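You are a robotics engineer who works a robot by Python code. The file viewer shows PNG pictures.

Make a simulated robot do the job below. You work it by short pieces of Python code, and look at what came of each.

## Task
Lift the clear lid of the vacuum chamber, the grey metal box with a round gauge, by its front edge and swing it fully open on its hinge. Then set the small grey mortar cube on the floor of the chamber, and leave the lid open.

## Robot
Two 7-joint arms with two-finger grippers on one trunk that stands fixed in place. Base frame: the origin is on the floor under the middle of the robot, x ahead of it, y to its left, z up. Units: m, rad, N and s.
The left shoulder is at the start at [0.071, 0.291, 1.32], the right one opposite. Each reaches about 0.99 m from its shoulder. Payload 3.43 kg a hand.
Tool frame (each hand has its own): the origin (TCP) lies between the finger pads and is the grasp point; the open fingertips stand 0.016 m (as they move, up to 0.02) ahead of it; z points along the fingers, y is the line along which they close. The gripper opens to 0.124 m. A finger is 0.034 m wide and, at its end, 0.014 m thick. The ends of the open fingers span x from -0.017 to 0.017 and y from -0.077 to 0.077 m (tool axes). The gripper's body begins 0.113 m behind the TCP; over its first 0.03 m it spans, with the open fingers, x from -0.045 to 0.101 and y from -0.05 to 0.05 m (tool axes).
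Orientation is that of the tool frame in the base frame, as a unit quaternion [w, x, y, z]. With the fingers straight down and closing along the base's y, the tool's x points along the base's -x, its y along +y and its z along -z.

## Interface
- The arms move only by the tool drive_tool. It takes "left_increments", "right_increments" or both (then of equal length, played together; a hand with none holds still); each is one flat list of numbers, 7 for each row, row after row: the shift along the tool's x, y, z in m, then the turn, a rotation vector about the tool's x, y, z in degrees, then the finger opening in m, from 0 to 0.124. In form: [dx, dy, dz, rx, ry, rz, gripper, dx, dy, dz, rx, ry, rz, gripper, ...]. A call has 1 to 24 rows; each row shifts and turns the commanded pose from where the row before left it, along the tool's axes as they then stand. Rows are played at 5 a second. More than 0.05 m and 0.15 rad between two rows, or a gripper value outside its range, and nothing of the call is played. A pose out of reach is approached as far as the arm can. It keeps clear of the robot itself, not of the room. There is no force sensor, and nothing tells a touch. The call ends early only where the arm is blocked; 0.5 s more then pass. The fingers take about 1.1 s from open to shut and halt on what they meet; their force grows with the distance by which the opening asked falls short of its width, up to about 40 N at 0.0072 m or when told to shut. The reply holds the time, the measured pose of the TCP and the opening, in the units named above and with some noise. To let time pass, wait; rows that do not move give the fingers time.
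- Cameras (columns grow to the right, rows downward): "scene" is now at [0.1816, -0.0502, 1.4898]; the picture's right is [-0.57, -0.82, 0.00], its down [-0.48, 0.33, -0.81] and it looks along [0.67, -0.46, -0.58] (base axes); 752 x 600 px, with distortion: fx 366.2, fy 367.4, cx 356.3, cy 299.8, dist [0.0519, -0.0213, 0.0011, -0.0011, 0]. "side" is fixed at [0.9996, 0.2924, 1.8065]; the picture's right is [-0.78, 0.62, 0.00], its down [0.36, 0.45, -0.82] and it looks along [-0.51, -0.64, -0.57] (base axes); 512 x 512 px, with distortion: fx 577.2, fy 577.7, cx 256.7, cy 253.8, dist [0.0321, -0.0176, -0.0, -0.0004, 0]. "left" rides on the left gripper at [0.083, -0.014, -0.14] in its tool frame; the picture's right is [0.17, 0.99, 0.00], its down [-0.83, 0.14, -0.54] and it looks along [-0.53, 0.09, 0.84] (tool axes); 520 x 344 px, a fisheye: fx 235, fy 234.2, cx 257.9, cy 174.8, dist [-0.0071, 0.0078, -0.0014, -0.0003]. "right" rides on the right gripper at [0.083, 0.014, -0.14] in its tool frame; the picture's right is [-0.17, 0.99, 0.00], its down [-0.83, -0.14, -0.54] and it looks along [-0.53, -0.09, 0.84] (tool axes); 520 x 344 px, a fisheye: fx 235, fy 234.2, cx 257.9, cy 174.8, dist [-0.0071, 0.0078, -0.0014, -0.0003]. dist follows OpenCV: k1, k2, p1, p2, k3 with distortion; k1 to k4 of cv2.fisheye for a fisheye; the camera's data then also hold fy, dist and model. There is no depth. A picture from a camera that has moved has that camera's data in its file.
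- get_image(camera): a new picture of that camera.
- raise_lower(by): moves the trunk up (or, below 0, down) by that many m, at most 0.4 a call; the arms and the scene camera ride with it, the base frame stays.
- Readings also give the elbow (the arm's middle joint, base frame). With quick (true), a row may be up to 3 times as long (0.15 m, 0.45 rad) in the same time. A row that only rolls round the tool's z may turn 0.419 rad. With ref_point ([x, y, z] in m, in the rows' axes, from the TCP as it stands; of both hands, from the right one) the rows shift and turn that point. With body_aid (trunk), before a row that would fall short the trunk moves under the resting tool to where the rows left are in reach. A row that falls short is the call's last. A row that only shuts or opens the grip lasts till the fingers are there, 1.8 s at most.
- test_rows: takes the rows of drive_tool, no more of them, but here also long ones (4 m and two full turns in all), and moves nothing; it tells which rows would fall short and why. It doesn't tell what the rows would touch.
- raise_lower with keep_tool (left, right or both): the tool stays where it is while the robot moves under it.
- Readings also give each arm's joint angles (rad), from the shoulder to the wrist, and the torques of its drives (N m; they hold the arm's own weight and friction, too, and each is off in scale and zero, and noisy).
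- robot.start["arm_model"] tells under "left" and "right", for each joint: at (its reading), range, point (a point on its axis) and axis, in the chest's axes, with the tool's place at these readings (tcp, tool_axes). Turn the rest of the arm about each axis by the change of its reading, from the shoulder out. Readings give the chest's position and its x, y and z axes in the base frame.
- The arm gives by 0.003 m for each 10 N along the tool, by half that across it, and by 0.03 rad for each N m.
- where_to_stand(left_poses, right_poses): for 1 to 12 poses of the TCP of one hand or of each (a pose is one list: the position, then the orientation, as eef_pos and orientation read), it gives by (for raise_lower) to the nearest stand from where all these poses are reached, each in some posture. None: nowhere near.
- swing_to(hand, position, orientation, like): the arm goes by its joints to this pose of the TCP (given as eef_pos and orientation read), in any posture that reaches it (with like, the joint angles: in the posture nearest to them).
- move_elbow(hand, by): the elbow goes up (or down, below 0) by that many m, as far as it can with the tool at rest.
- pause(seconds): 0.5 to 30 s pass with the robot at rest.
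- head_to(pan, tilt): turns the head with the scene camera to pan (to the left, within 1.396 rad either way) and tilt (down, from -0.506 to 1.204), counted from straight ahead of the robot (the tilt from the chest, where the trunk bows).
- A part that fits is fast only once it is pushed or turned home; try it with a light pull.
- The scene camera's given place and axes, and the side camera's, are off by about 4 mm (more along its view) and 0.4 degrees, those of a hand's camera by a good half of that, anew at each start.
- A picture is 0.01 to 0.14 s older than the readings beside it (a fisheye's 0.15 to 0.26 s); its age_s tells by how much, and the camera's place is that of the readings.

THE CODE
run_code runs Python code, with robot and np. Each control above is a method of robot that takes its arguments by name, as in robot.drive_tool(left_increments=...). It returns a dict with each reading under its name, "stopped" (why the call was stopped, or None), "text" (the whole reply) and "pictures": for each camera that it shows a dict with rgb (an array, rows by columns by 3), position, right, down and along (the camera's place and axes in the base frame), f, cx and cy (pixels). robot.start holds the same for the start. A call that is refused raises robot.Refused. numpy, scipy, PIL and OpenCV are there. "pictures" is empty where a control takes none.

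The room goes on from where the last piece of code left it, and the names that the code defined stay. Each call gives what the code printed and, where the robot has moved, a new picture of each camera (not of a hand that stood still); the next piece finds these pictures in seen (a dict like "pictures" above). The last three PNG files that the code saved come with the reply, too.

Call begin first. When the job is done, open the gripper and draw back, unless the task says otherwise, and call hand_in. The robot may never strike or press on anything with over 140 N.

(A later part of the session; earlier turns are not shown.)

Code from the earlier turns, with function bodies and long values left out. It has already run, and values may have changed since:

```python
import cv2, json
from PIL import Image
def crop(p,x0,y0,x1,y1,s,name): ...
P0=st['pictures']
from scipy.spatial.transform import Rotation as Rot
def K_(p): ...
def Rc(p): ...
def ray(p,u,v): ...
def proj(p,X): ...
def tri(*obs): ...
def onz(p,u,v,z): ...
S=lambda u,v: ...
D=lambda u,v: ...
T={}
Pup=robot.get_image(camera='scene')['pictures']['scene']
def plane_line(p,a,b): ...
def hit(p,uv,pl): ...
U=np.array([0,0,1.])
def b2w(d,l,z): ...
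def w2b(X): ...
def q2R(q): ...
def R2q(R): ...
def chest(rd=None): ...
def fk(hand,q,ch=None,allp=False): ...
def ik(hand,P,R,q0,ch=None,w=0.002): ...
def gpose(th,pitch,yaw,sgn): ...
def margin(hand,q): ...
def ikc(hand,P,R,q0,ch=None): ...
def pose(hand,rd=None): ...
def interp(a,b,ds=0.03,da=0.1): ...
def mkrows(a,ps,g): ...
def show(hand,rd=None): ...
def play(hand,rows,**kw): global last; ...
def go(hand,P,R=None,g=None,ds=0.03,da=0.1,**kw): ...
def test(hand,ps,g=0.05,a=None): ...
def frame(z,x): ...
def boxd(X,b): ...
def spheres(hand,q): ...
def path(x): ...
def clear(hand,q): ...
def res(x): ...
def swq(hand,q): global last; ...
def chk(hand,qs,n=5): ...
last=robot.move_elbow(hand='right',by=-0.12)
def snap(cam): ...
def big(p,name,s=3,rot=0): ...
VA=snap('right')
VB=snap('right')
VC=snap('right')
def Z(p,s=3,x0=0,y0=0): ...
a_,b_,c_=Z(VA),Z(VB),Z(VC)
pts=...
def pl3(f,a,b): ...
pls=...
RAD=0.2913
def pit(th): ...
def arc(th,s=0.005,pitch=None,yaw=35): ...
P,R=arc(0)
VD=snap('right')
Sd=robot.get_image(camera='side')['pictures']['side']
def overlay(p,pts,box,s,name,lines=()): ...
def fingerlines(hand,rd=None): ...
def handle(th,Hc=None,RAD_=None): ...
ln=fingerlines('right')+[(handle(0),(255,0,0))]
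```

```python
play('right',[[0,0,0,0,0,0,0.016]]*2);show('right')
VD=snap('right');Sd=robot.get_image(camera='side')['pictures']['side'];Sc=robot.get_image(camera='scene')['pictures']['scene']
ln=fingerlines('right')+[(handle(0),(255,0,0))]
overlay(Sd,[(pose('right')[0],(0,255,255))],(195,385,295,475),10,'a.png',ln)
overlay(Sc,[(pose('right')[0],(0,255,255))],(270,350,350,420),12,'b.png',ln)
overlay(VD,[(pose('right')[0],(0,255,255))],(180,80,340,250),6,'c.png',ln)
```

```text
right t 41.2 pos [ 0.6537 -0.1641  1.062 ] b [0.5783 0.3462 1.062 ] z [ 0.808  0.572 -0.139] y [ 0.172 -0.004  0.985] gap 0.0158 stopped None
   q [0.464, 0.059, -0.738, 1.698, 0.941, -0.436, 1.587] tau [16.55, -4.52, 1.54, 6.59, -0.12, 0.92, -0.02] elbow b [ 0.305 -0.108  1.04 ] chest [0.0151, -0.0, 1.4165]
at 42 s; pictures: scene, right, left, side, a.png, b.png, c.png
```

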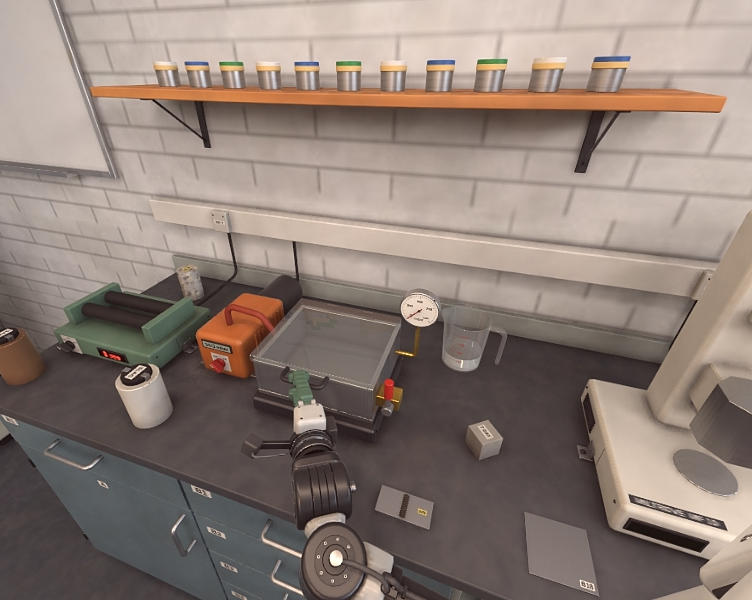

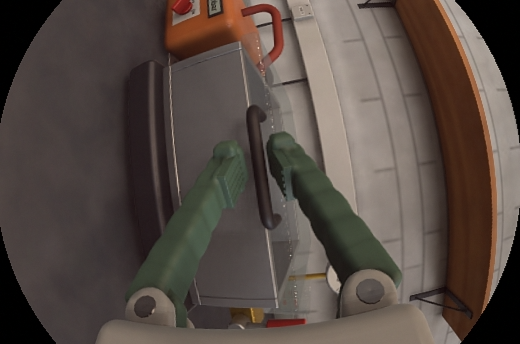

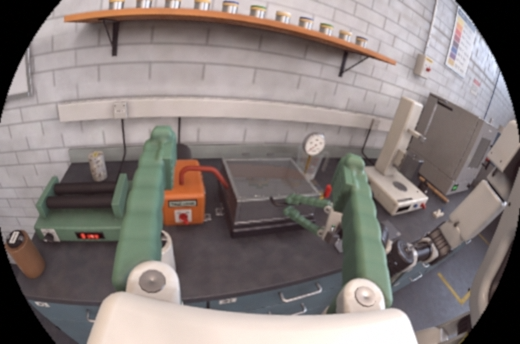

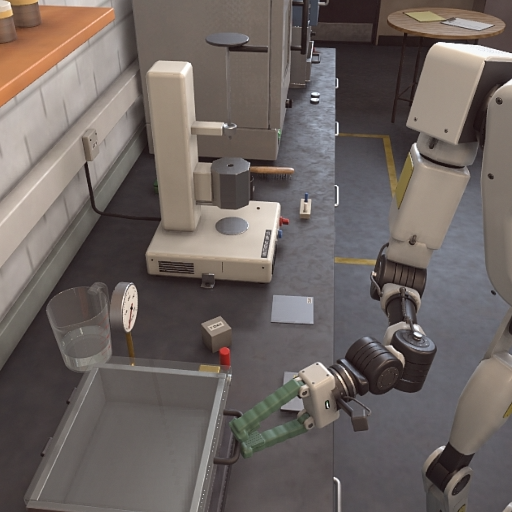

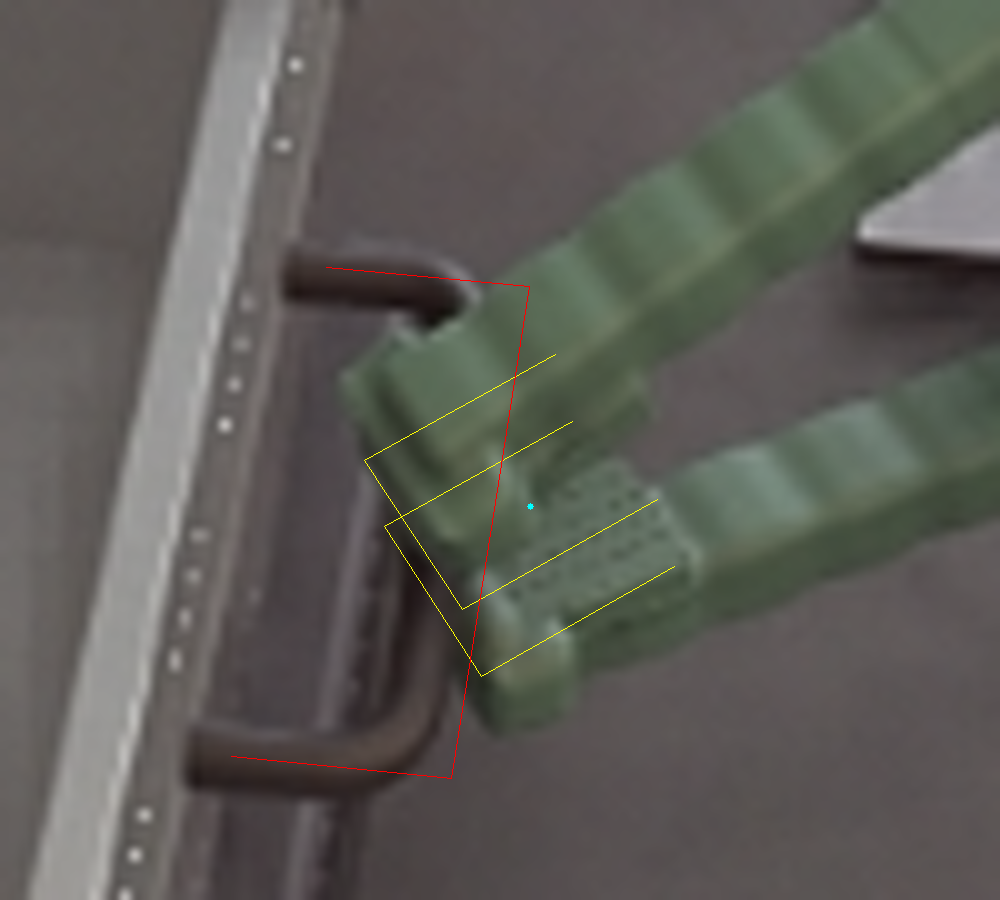

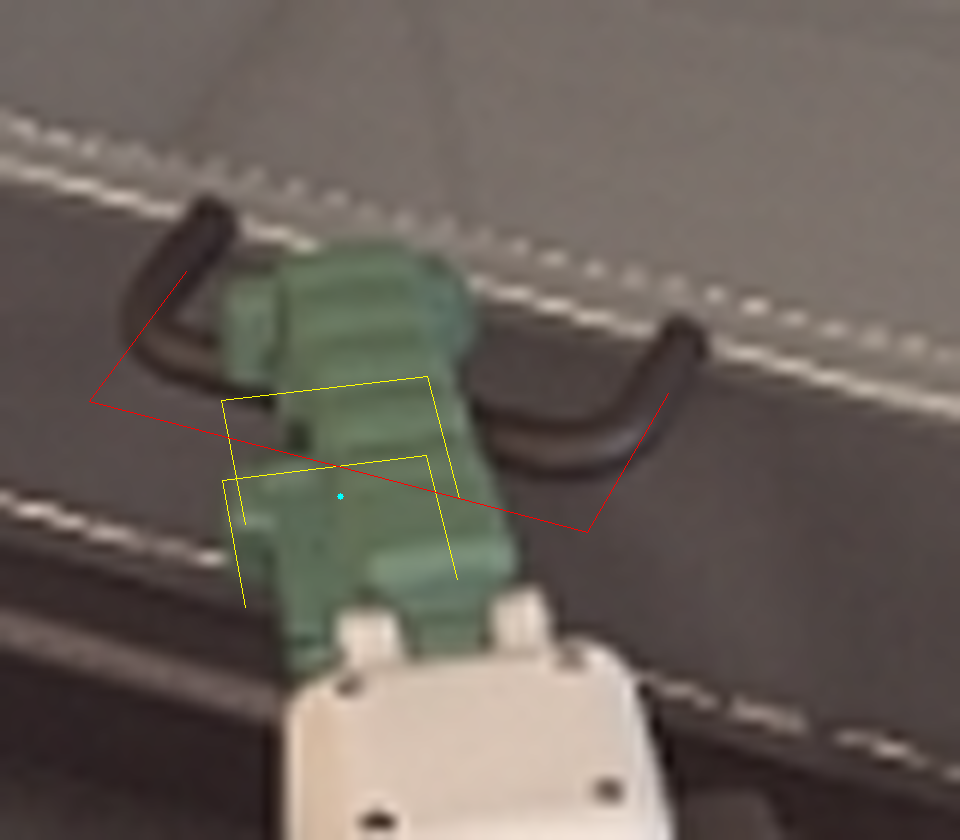

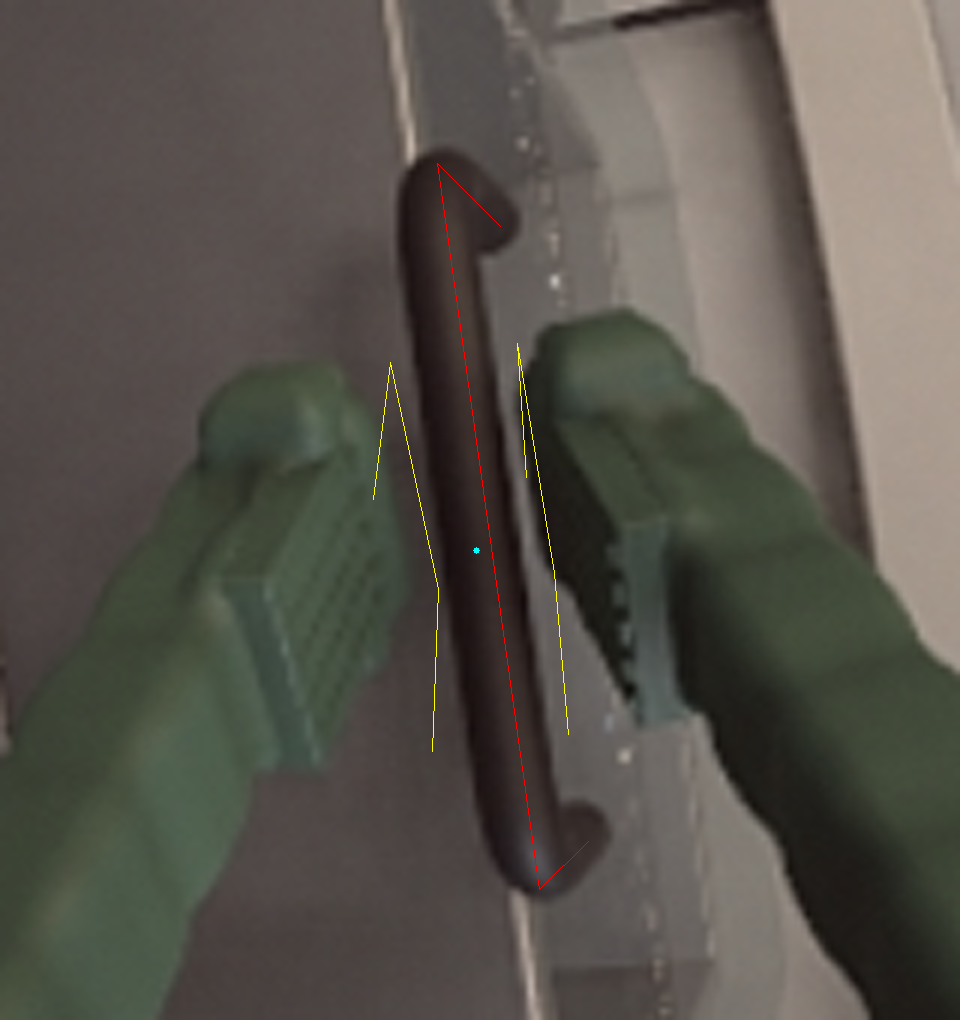

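```python
Hc=np.array([0.879,0.35,1.062]);RAD=0.290
go('right',*arc(0),g=0.016,ds=0.004)
for g in (0.011,0.007,0.004):
    play('right',[[0,0,0,0,0,0,g]]*2);print(g,last['right_finger_gap'],last['right_eef_pos'])
VD=snap('right');Sd=robot.get_image(camera='side')['pictures']['side']
ln=fingerlines('right')+[(handle(0),(255,0,0))]
overlay(Sd,[(pose('right')[0],(0,255,255))],(195,385,295,475),10,'a.png',ln)
overlay(VD,[(pose('right')[0],(0,255,255))],(180,80,340,250),6,'c.png',ln)
```

```text
right t 42.6 pos [ 0.6581 -0.1675  1.0655] b [0.5838 0.3469 1.0655] z [ 0.805  0.575 -0.143] y [0.17  0.007 0.985] gap 0.0158 stopped None
   q [0.482, 0.082, -0.747, 1.702, 0.935, -0.463, 1.599] tau [16.14, -2.97, 2.1, 6.59, -0.13, 0.9, 0.07] elbow b [ 0.317 -0.111  1.038] chest [0.0151, -0.0, 1.4164]
0.011 0.0113 [0.6604, -0.1674, 1.063]
0.007 0.0099 [0.6604, -0.1673, 1.0631]
0.004 0.0099 [0.6605, -0.1673, 1.0632]
at 45 s; pictures: scene, right, left, side, a.png, c.png
```

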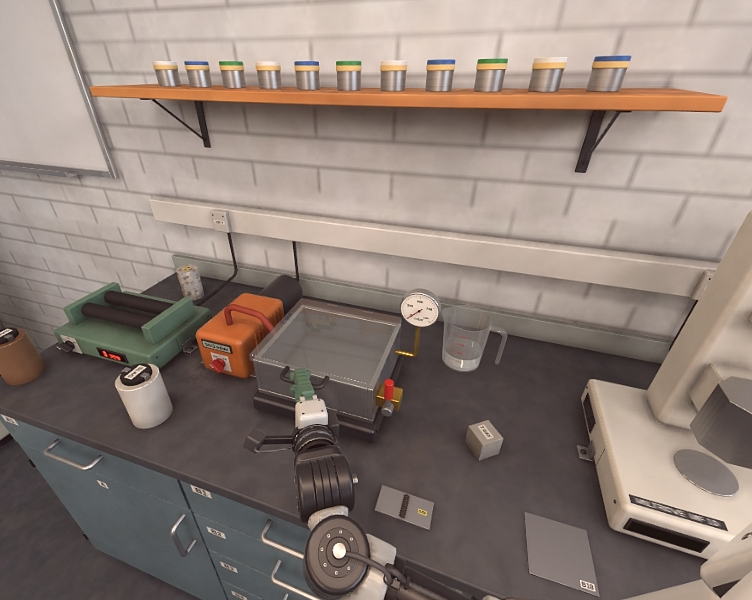

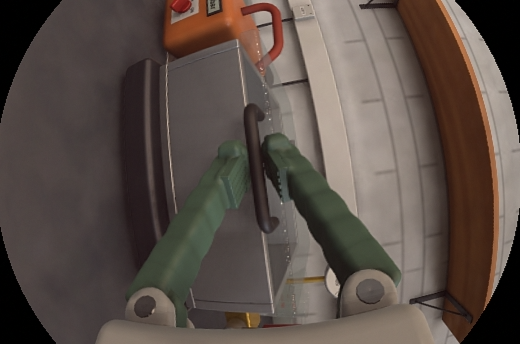

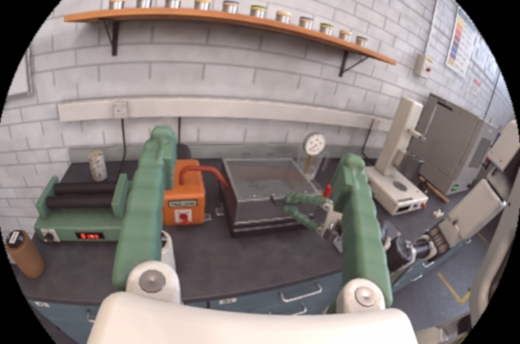

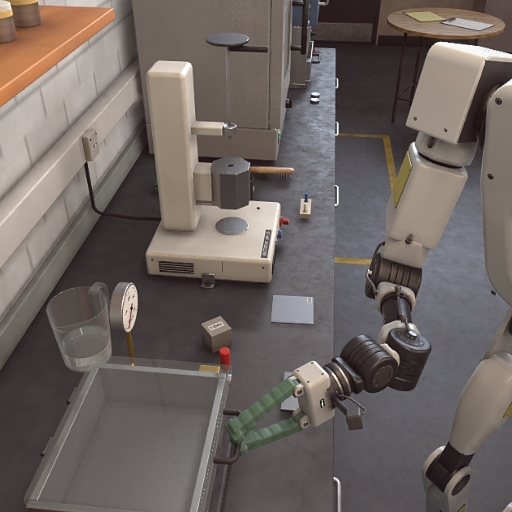

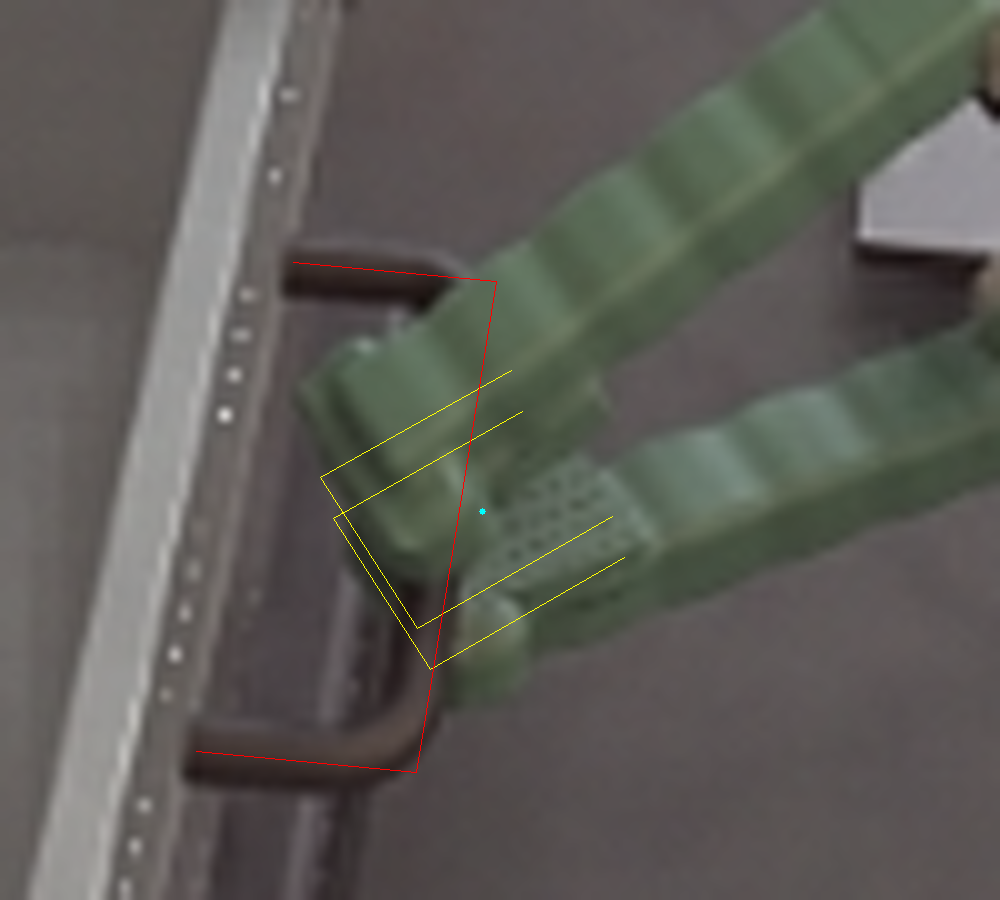

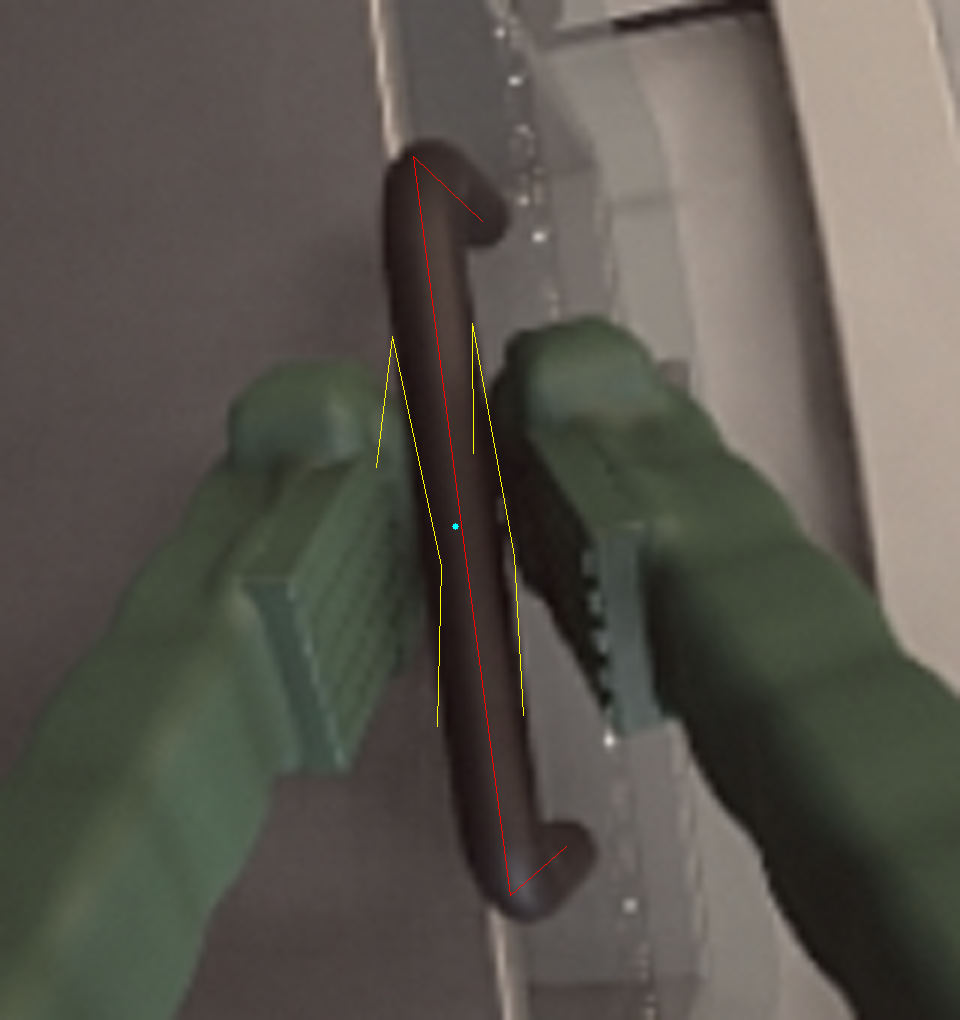

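```python
G=0.0062
play('right',[[0,0,0,0,0,0,G]]*3)
TH=0
def lidto(th1,step=2.0):
    global TH
    n=int(np.ceil(abs(th1-TH)/step));ths=np.linspace(TH,th1,n+1)
    ok=play('right',mkrows(arc(TH),[arc(t) for t in ths[1:]],G));TH=th1
    global last
    last=robot.pause(seconds=0.5)
    show('right');P,R=arc(TH);p,r_=pose('right')
    print('   err b',w2b(p-P),'rot',Rot.from_matrix(R.T@r_).as_rotvec().round(3),'angle',np.degrees(np.arctan2(w2b(p+0.005*r_[:,2])[2]-Hc[2],Hc[0]-w2b(p+0.005*r_[:,2])[0])).round(1))
    return ok
def look(th=None):
    global VD,Sd
    VD=robot.get_image(camera='right')['pictures']['right'];Sd=robot.get_image(camera='side')['pictures']['side']
    ln=fingerlines('right')+[(handle(TH if th is None else th),(255,0,0))]
    c=proj(Sd,pose('right')[0])[0].astype(int)
    overlay(Sd,[(pose('right')[0],(0,255,255))],(max(0,c[0]-55),c[1]-50,max(0,c[0]-55)+110,c[1]+50),8,'a.png',ln)
    overlay(VD,[(pose('right')[0],(0,255,255))],(160,80,340,250),5,'c.png',ln)
lidto(12,1.2);look()
```

```text
right t 49.1 pos [ 0.6646 -0.173   1.1265] b [0.5923 0.3476 1.1265] z [ 0.787  0.573 -0.228] y [0.272 0.009 0.962] gap 0.0099 stopped None
   q [0.548, 0.031, -0.681, 1.855, 0.997, -0.7, 1.436] tau [22.2, -5.11, 1.84, 7.55, -0.82, 1.85, -0.02] elbow b [ 0.32  -0.079  1.048] chest [0.0156, -0.0002, 1.4161]
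   err b [0.0009 0.0005 0.0021] rot [ 0.002 -0.001 -0.009] angle 12.6
at 49 s; pictures: scene, right, left, side, a.png, c.png
```

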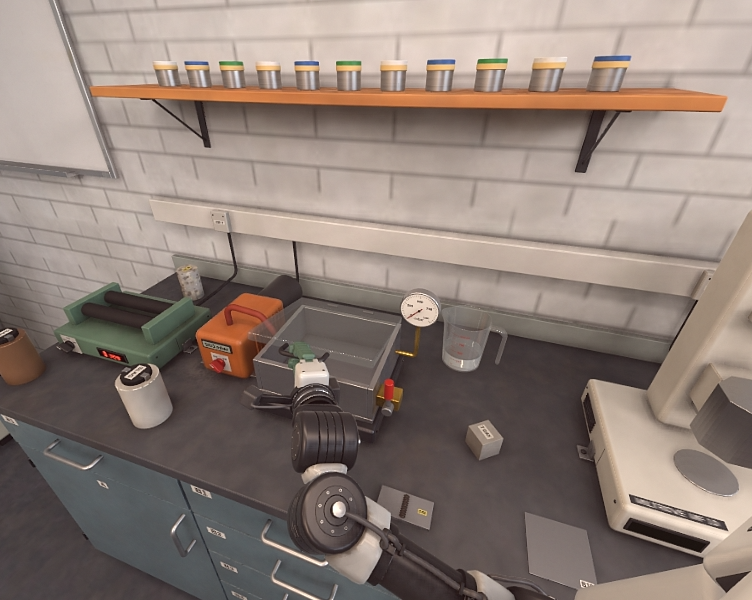

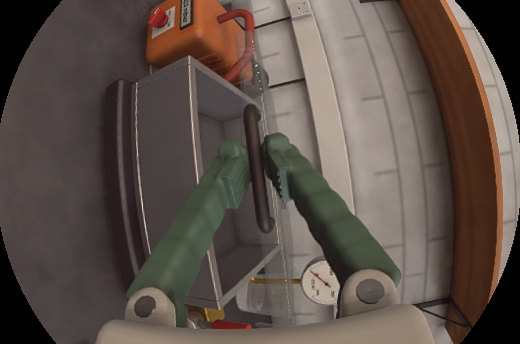

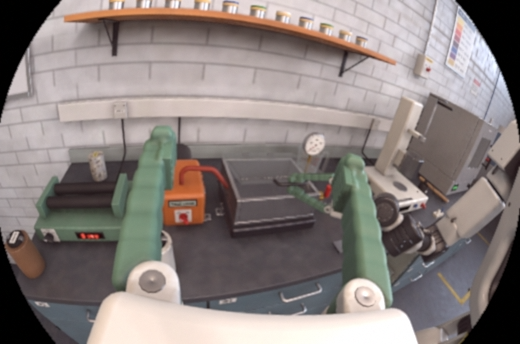

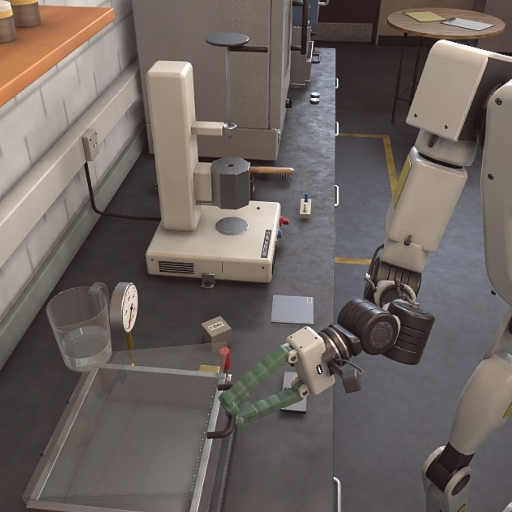

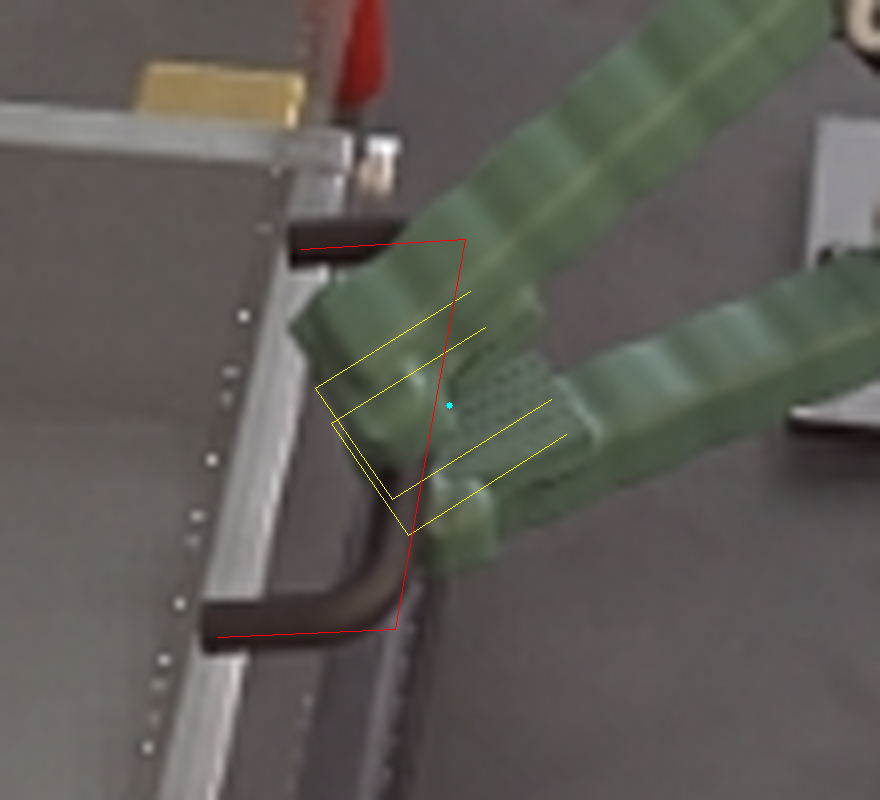

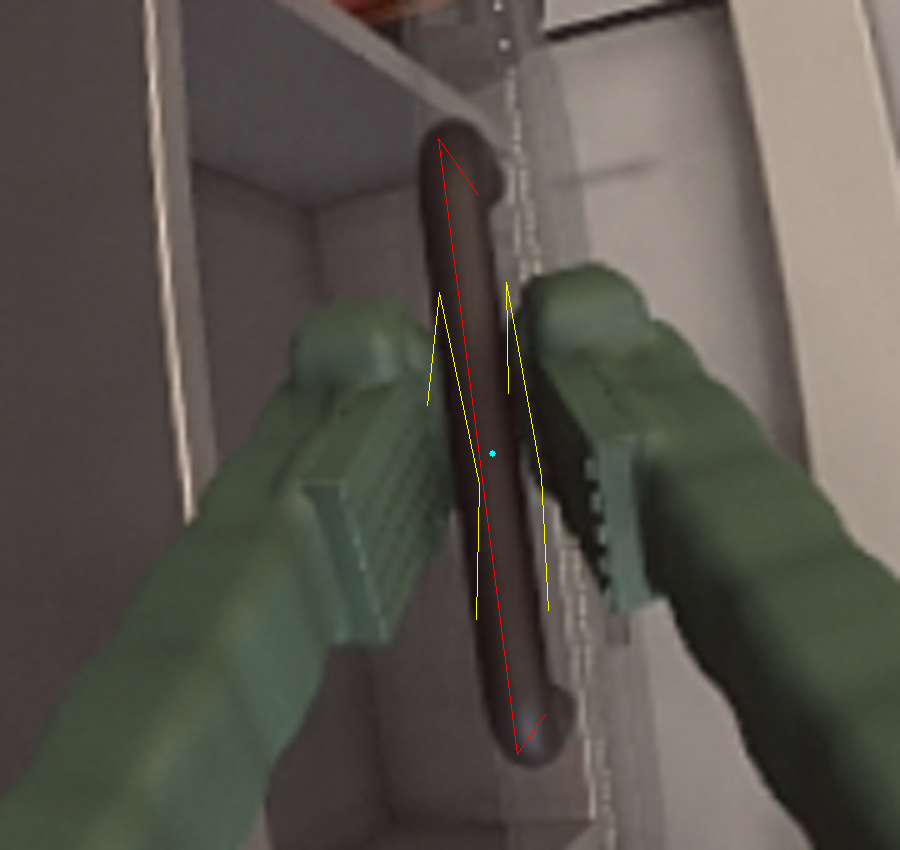

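```python
lidto(28);lidto(45);look()
```

```text
right t 51.6 pos [ 0.6843 -0.1928  1.2021] b [0.6202 0.3475 1.2021] z [ 0.749  0.569 -0.339] y [0.409 0.006 0.913] gap 0.0099 stopped None
   q [0.726, -0.058, -0.559, 1.923, 1.18, -0.998, 1.169] tau [25.91, -5.07, 0.83, 6.38, -1.51, 1.36, -0.01] elbow b [ 0.342 -0.011  1.08 ] chest [0.0147, -0.0007, 1.4151]
   err b [0.001  0.0004 0.0013] rot [ 0.005 -0.006 -0.004] angle 28.5
right t 54.3 pos [ 0.7213 -0.2289  1.2703] b [0.6719 0.3482 1.2703] z [ 0.701  0.568 -0.431] y [0.522 0.002 0.853] gap 0.0099 stopped None
   q [0.995, -0.124, -0.379, 1.815, 1.447, -1.232, 0.833] tau [30.95, -4.89, -0.95, 5.16, -1.95, 0.42, 0.02] elbow b [0.382 0.058 1.151] chest [0.0146, -0.0006, 1.4146]
   err b [0.0014 0.001  0.0001] rot [ 0.001 -0.007 -0.002] angle 45.4
at 54 s; pictures: scene, right, left, side, a.png, c.png
```

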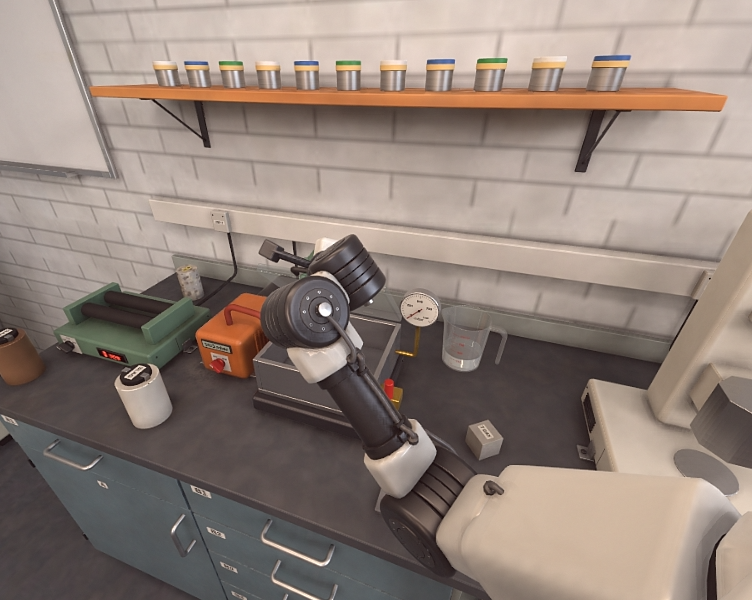

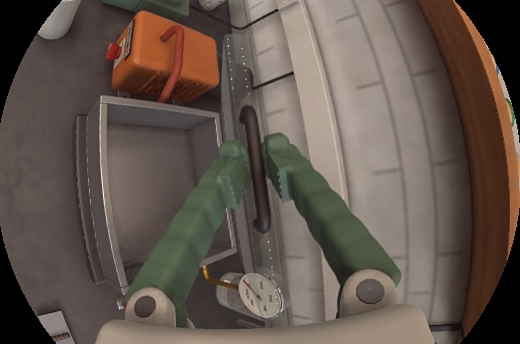

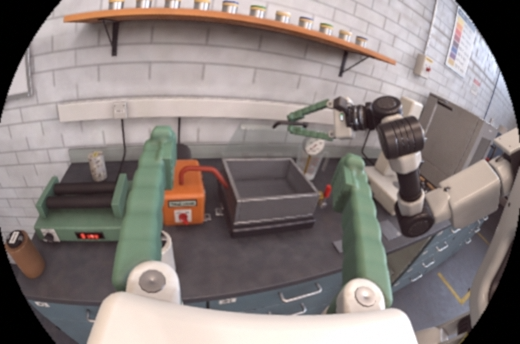

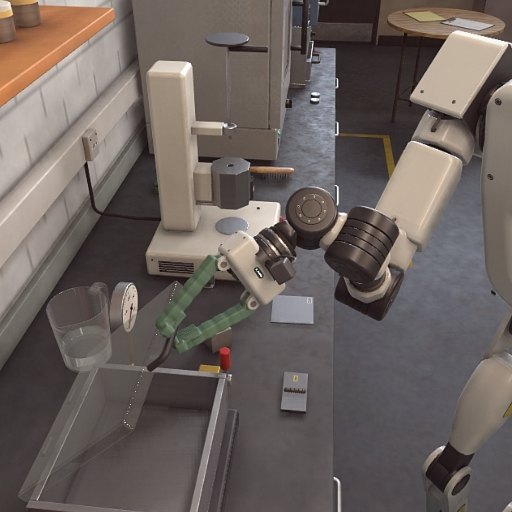

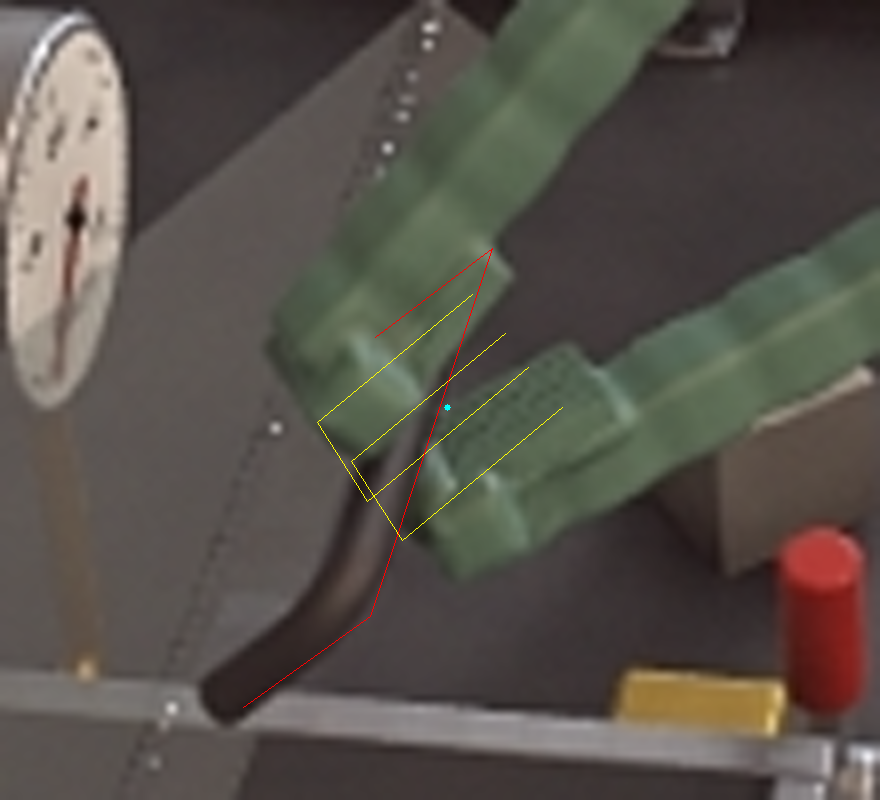

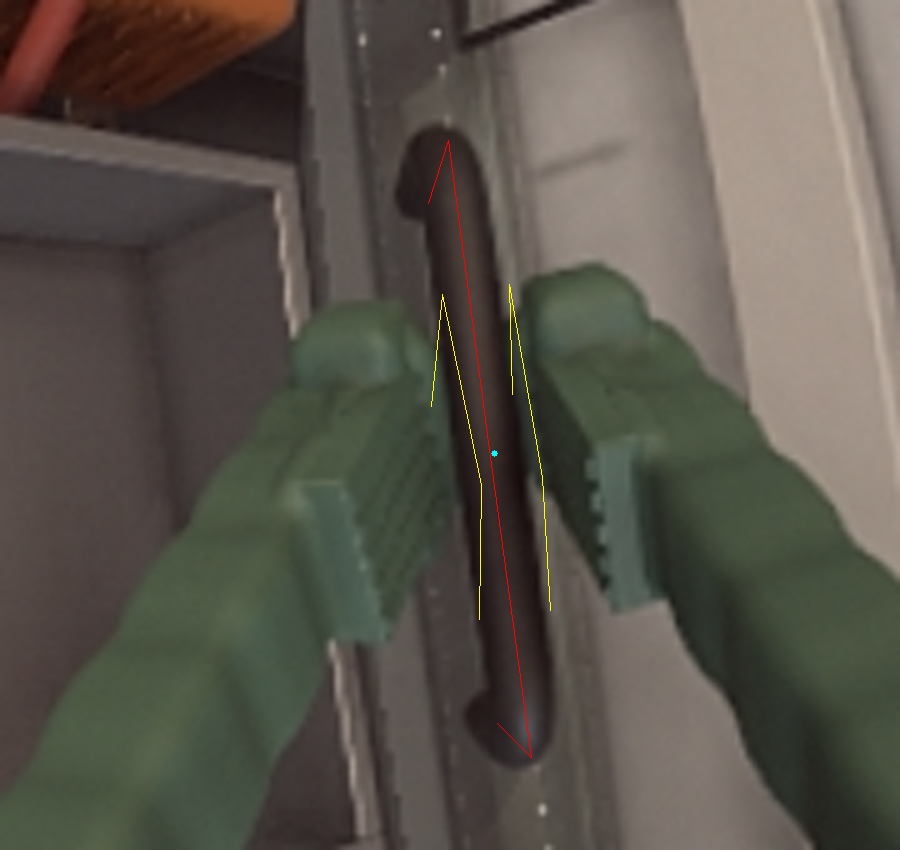

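```python
def sof(th): return float(np.interp(th,[45,65],[0.005,0.003]))
def arc(th,pitch=None,yaw=35):
    P,R=gpose(th,pit(th) if pitch is None else pitch,yaw,1);return P-sof(th)*R[:,2]+0.001*U,R
t=test('right',[arc(t) for t in range(48,116,3)],G,a=arc(45))
if 'every row' in t['text']:
    lidto(65);look()
```

```text
every row is in reach
right t 57.1 pos [ 0.7797 -0.2876  1.3276] b [0.7547 0.348  1.3276] z [ 0.647  0.572 -0.505] y [0.61  0.01  0.793] gap 0.0099 stopped None
   q [1.215, -0.075, -0.188, 1.58, 1.26, -1.421, 0.937] tau [36.08, -3.77, -1.55, 6.83, -1.56, 0.6, 0.02] elbow b [0.439 0.079 1.215] chest [0.0147, -0.0008, 1.4152]
   err b [ 0.0002 -0.0003  0.0003] rot [ 0.007 -0.002 -0.008] angle 65.3
at 57 s; pictures: scene, right, left, side, a.png, c.png
```

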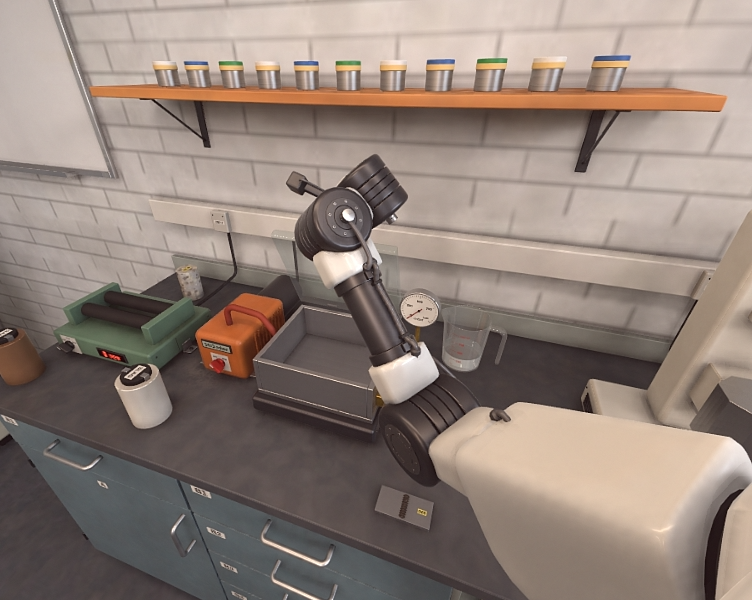

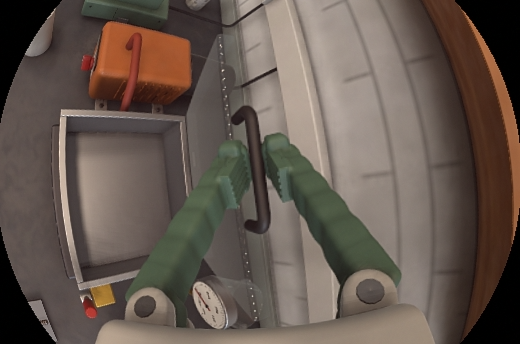

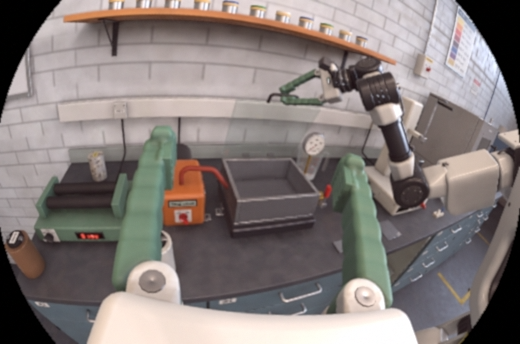

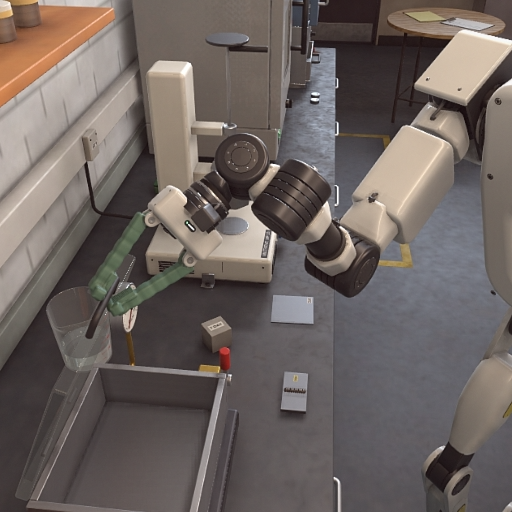

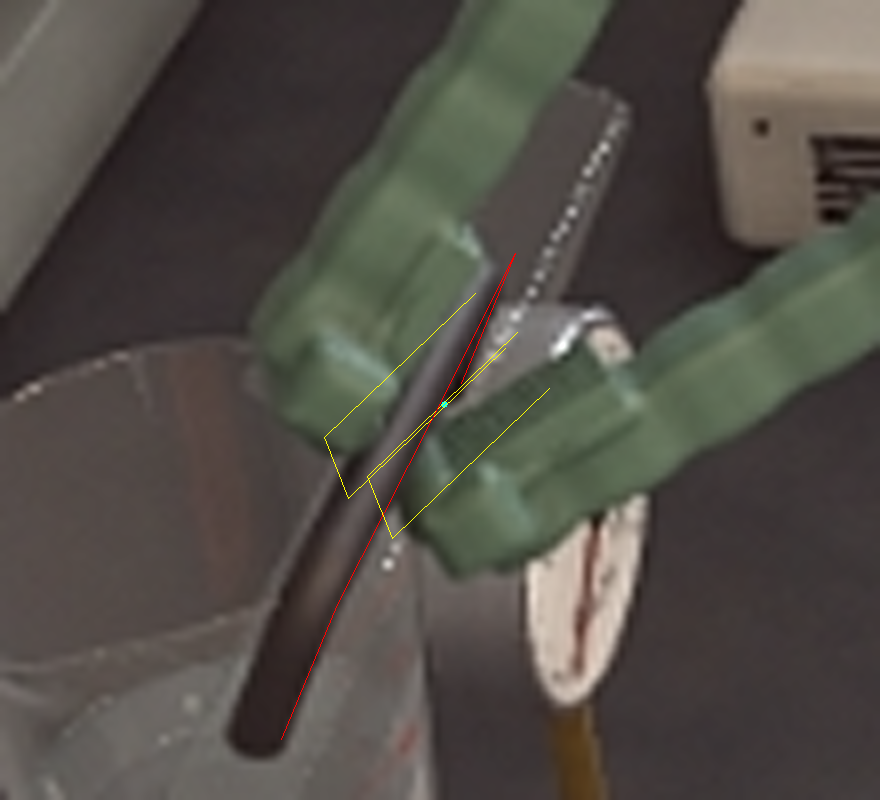

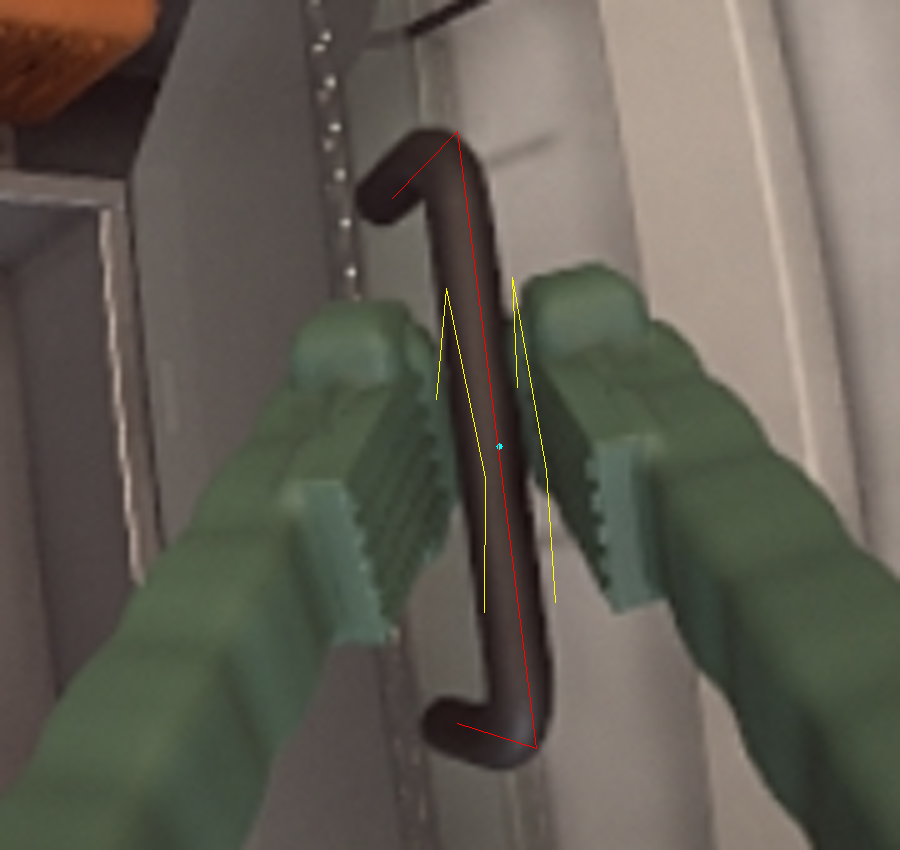

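```python
lidto(77,1.5);lidto(88,1.5);look()
```

```text
right t 59.5 pos [ 0.8209 -0.3296  1.3477] b [0.8135 0.3474 1.3477] z [ 0.611  0.572 -0.548] y [0.662 0.01  0.749] gap 0.0099 stopped None
   q [1.349, -0.134, 0.075, 1.379, 1.038, -1.372, 0.958] tau [41.37, -3.44, -4.75, 7.3, -1.84, 0.76, 0.01] elbow b [0.445 0.106 1.264] chest [0.0145, -0.001, 1.4152]
   err b [ 0.0016 -0.0009  0.0005] rot [ 0.011 -0.002 -0.005] angle 77.6
right t 62.0 pos [ 0.8605 -0.3679  1.3535] b [0.8686 0.3483 1.3535] z [ 0.595  0.569 -0.568] y [0.684 0.013 0.729] gap 0.0099 stopped None
   q [1.473, -0.14, 0.279, 1.173, 0.85, -1.276, 0.997] tau [46.07, -4.01, -7.07, 7.65, -2.55, 0.94, 0.03] elbow b [0.458 0.111 1.307] chest [0.0136, -0.0018, 1.4154]
   err b [ 0.0015  0.     -0.001 ] rot [ 0.012 -0.005 -0.007] angle 88.5
at 62 s; pictures: scene, right, left, side, a.png, c.png
```

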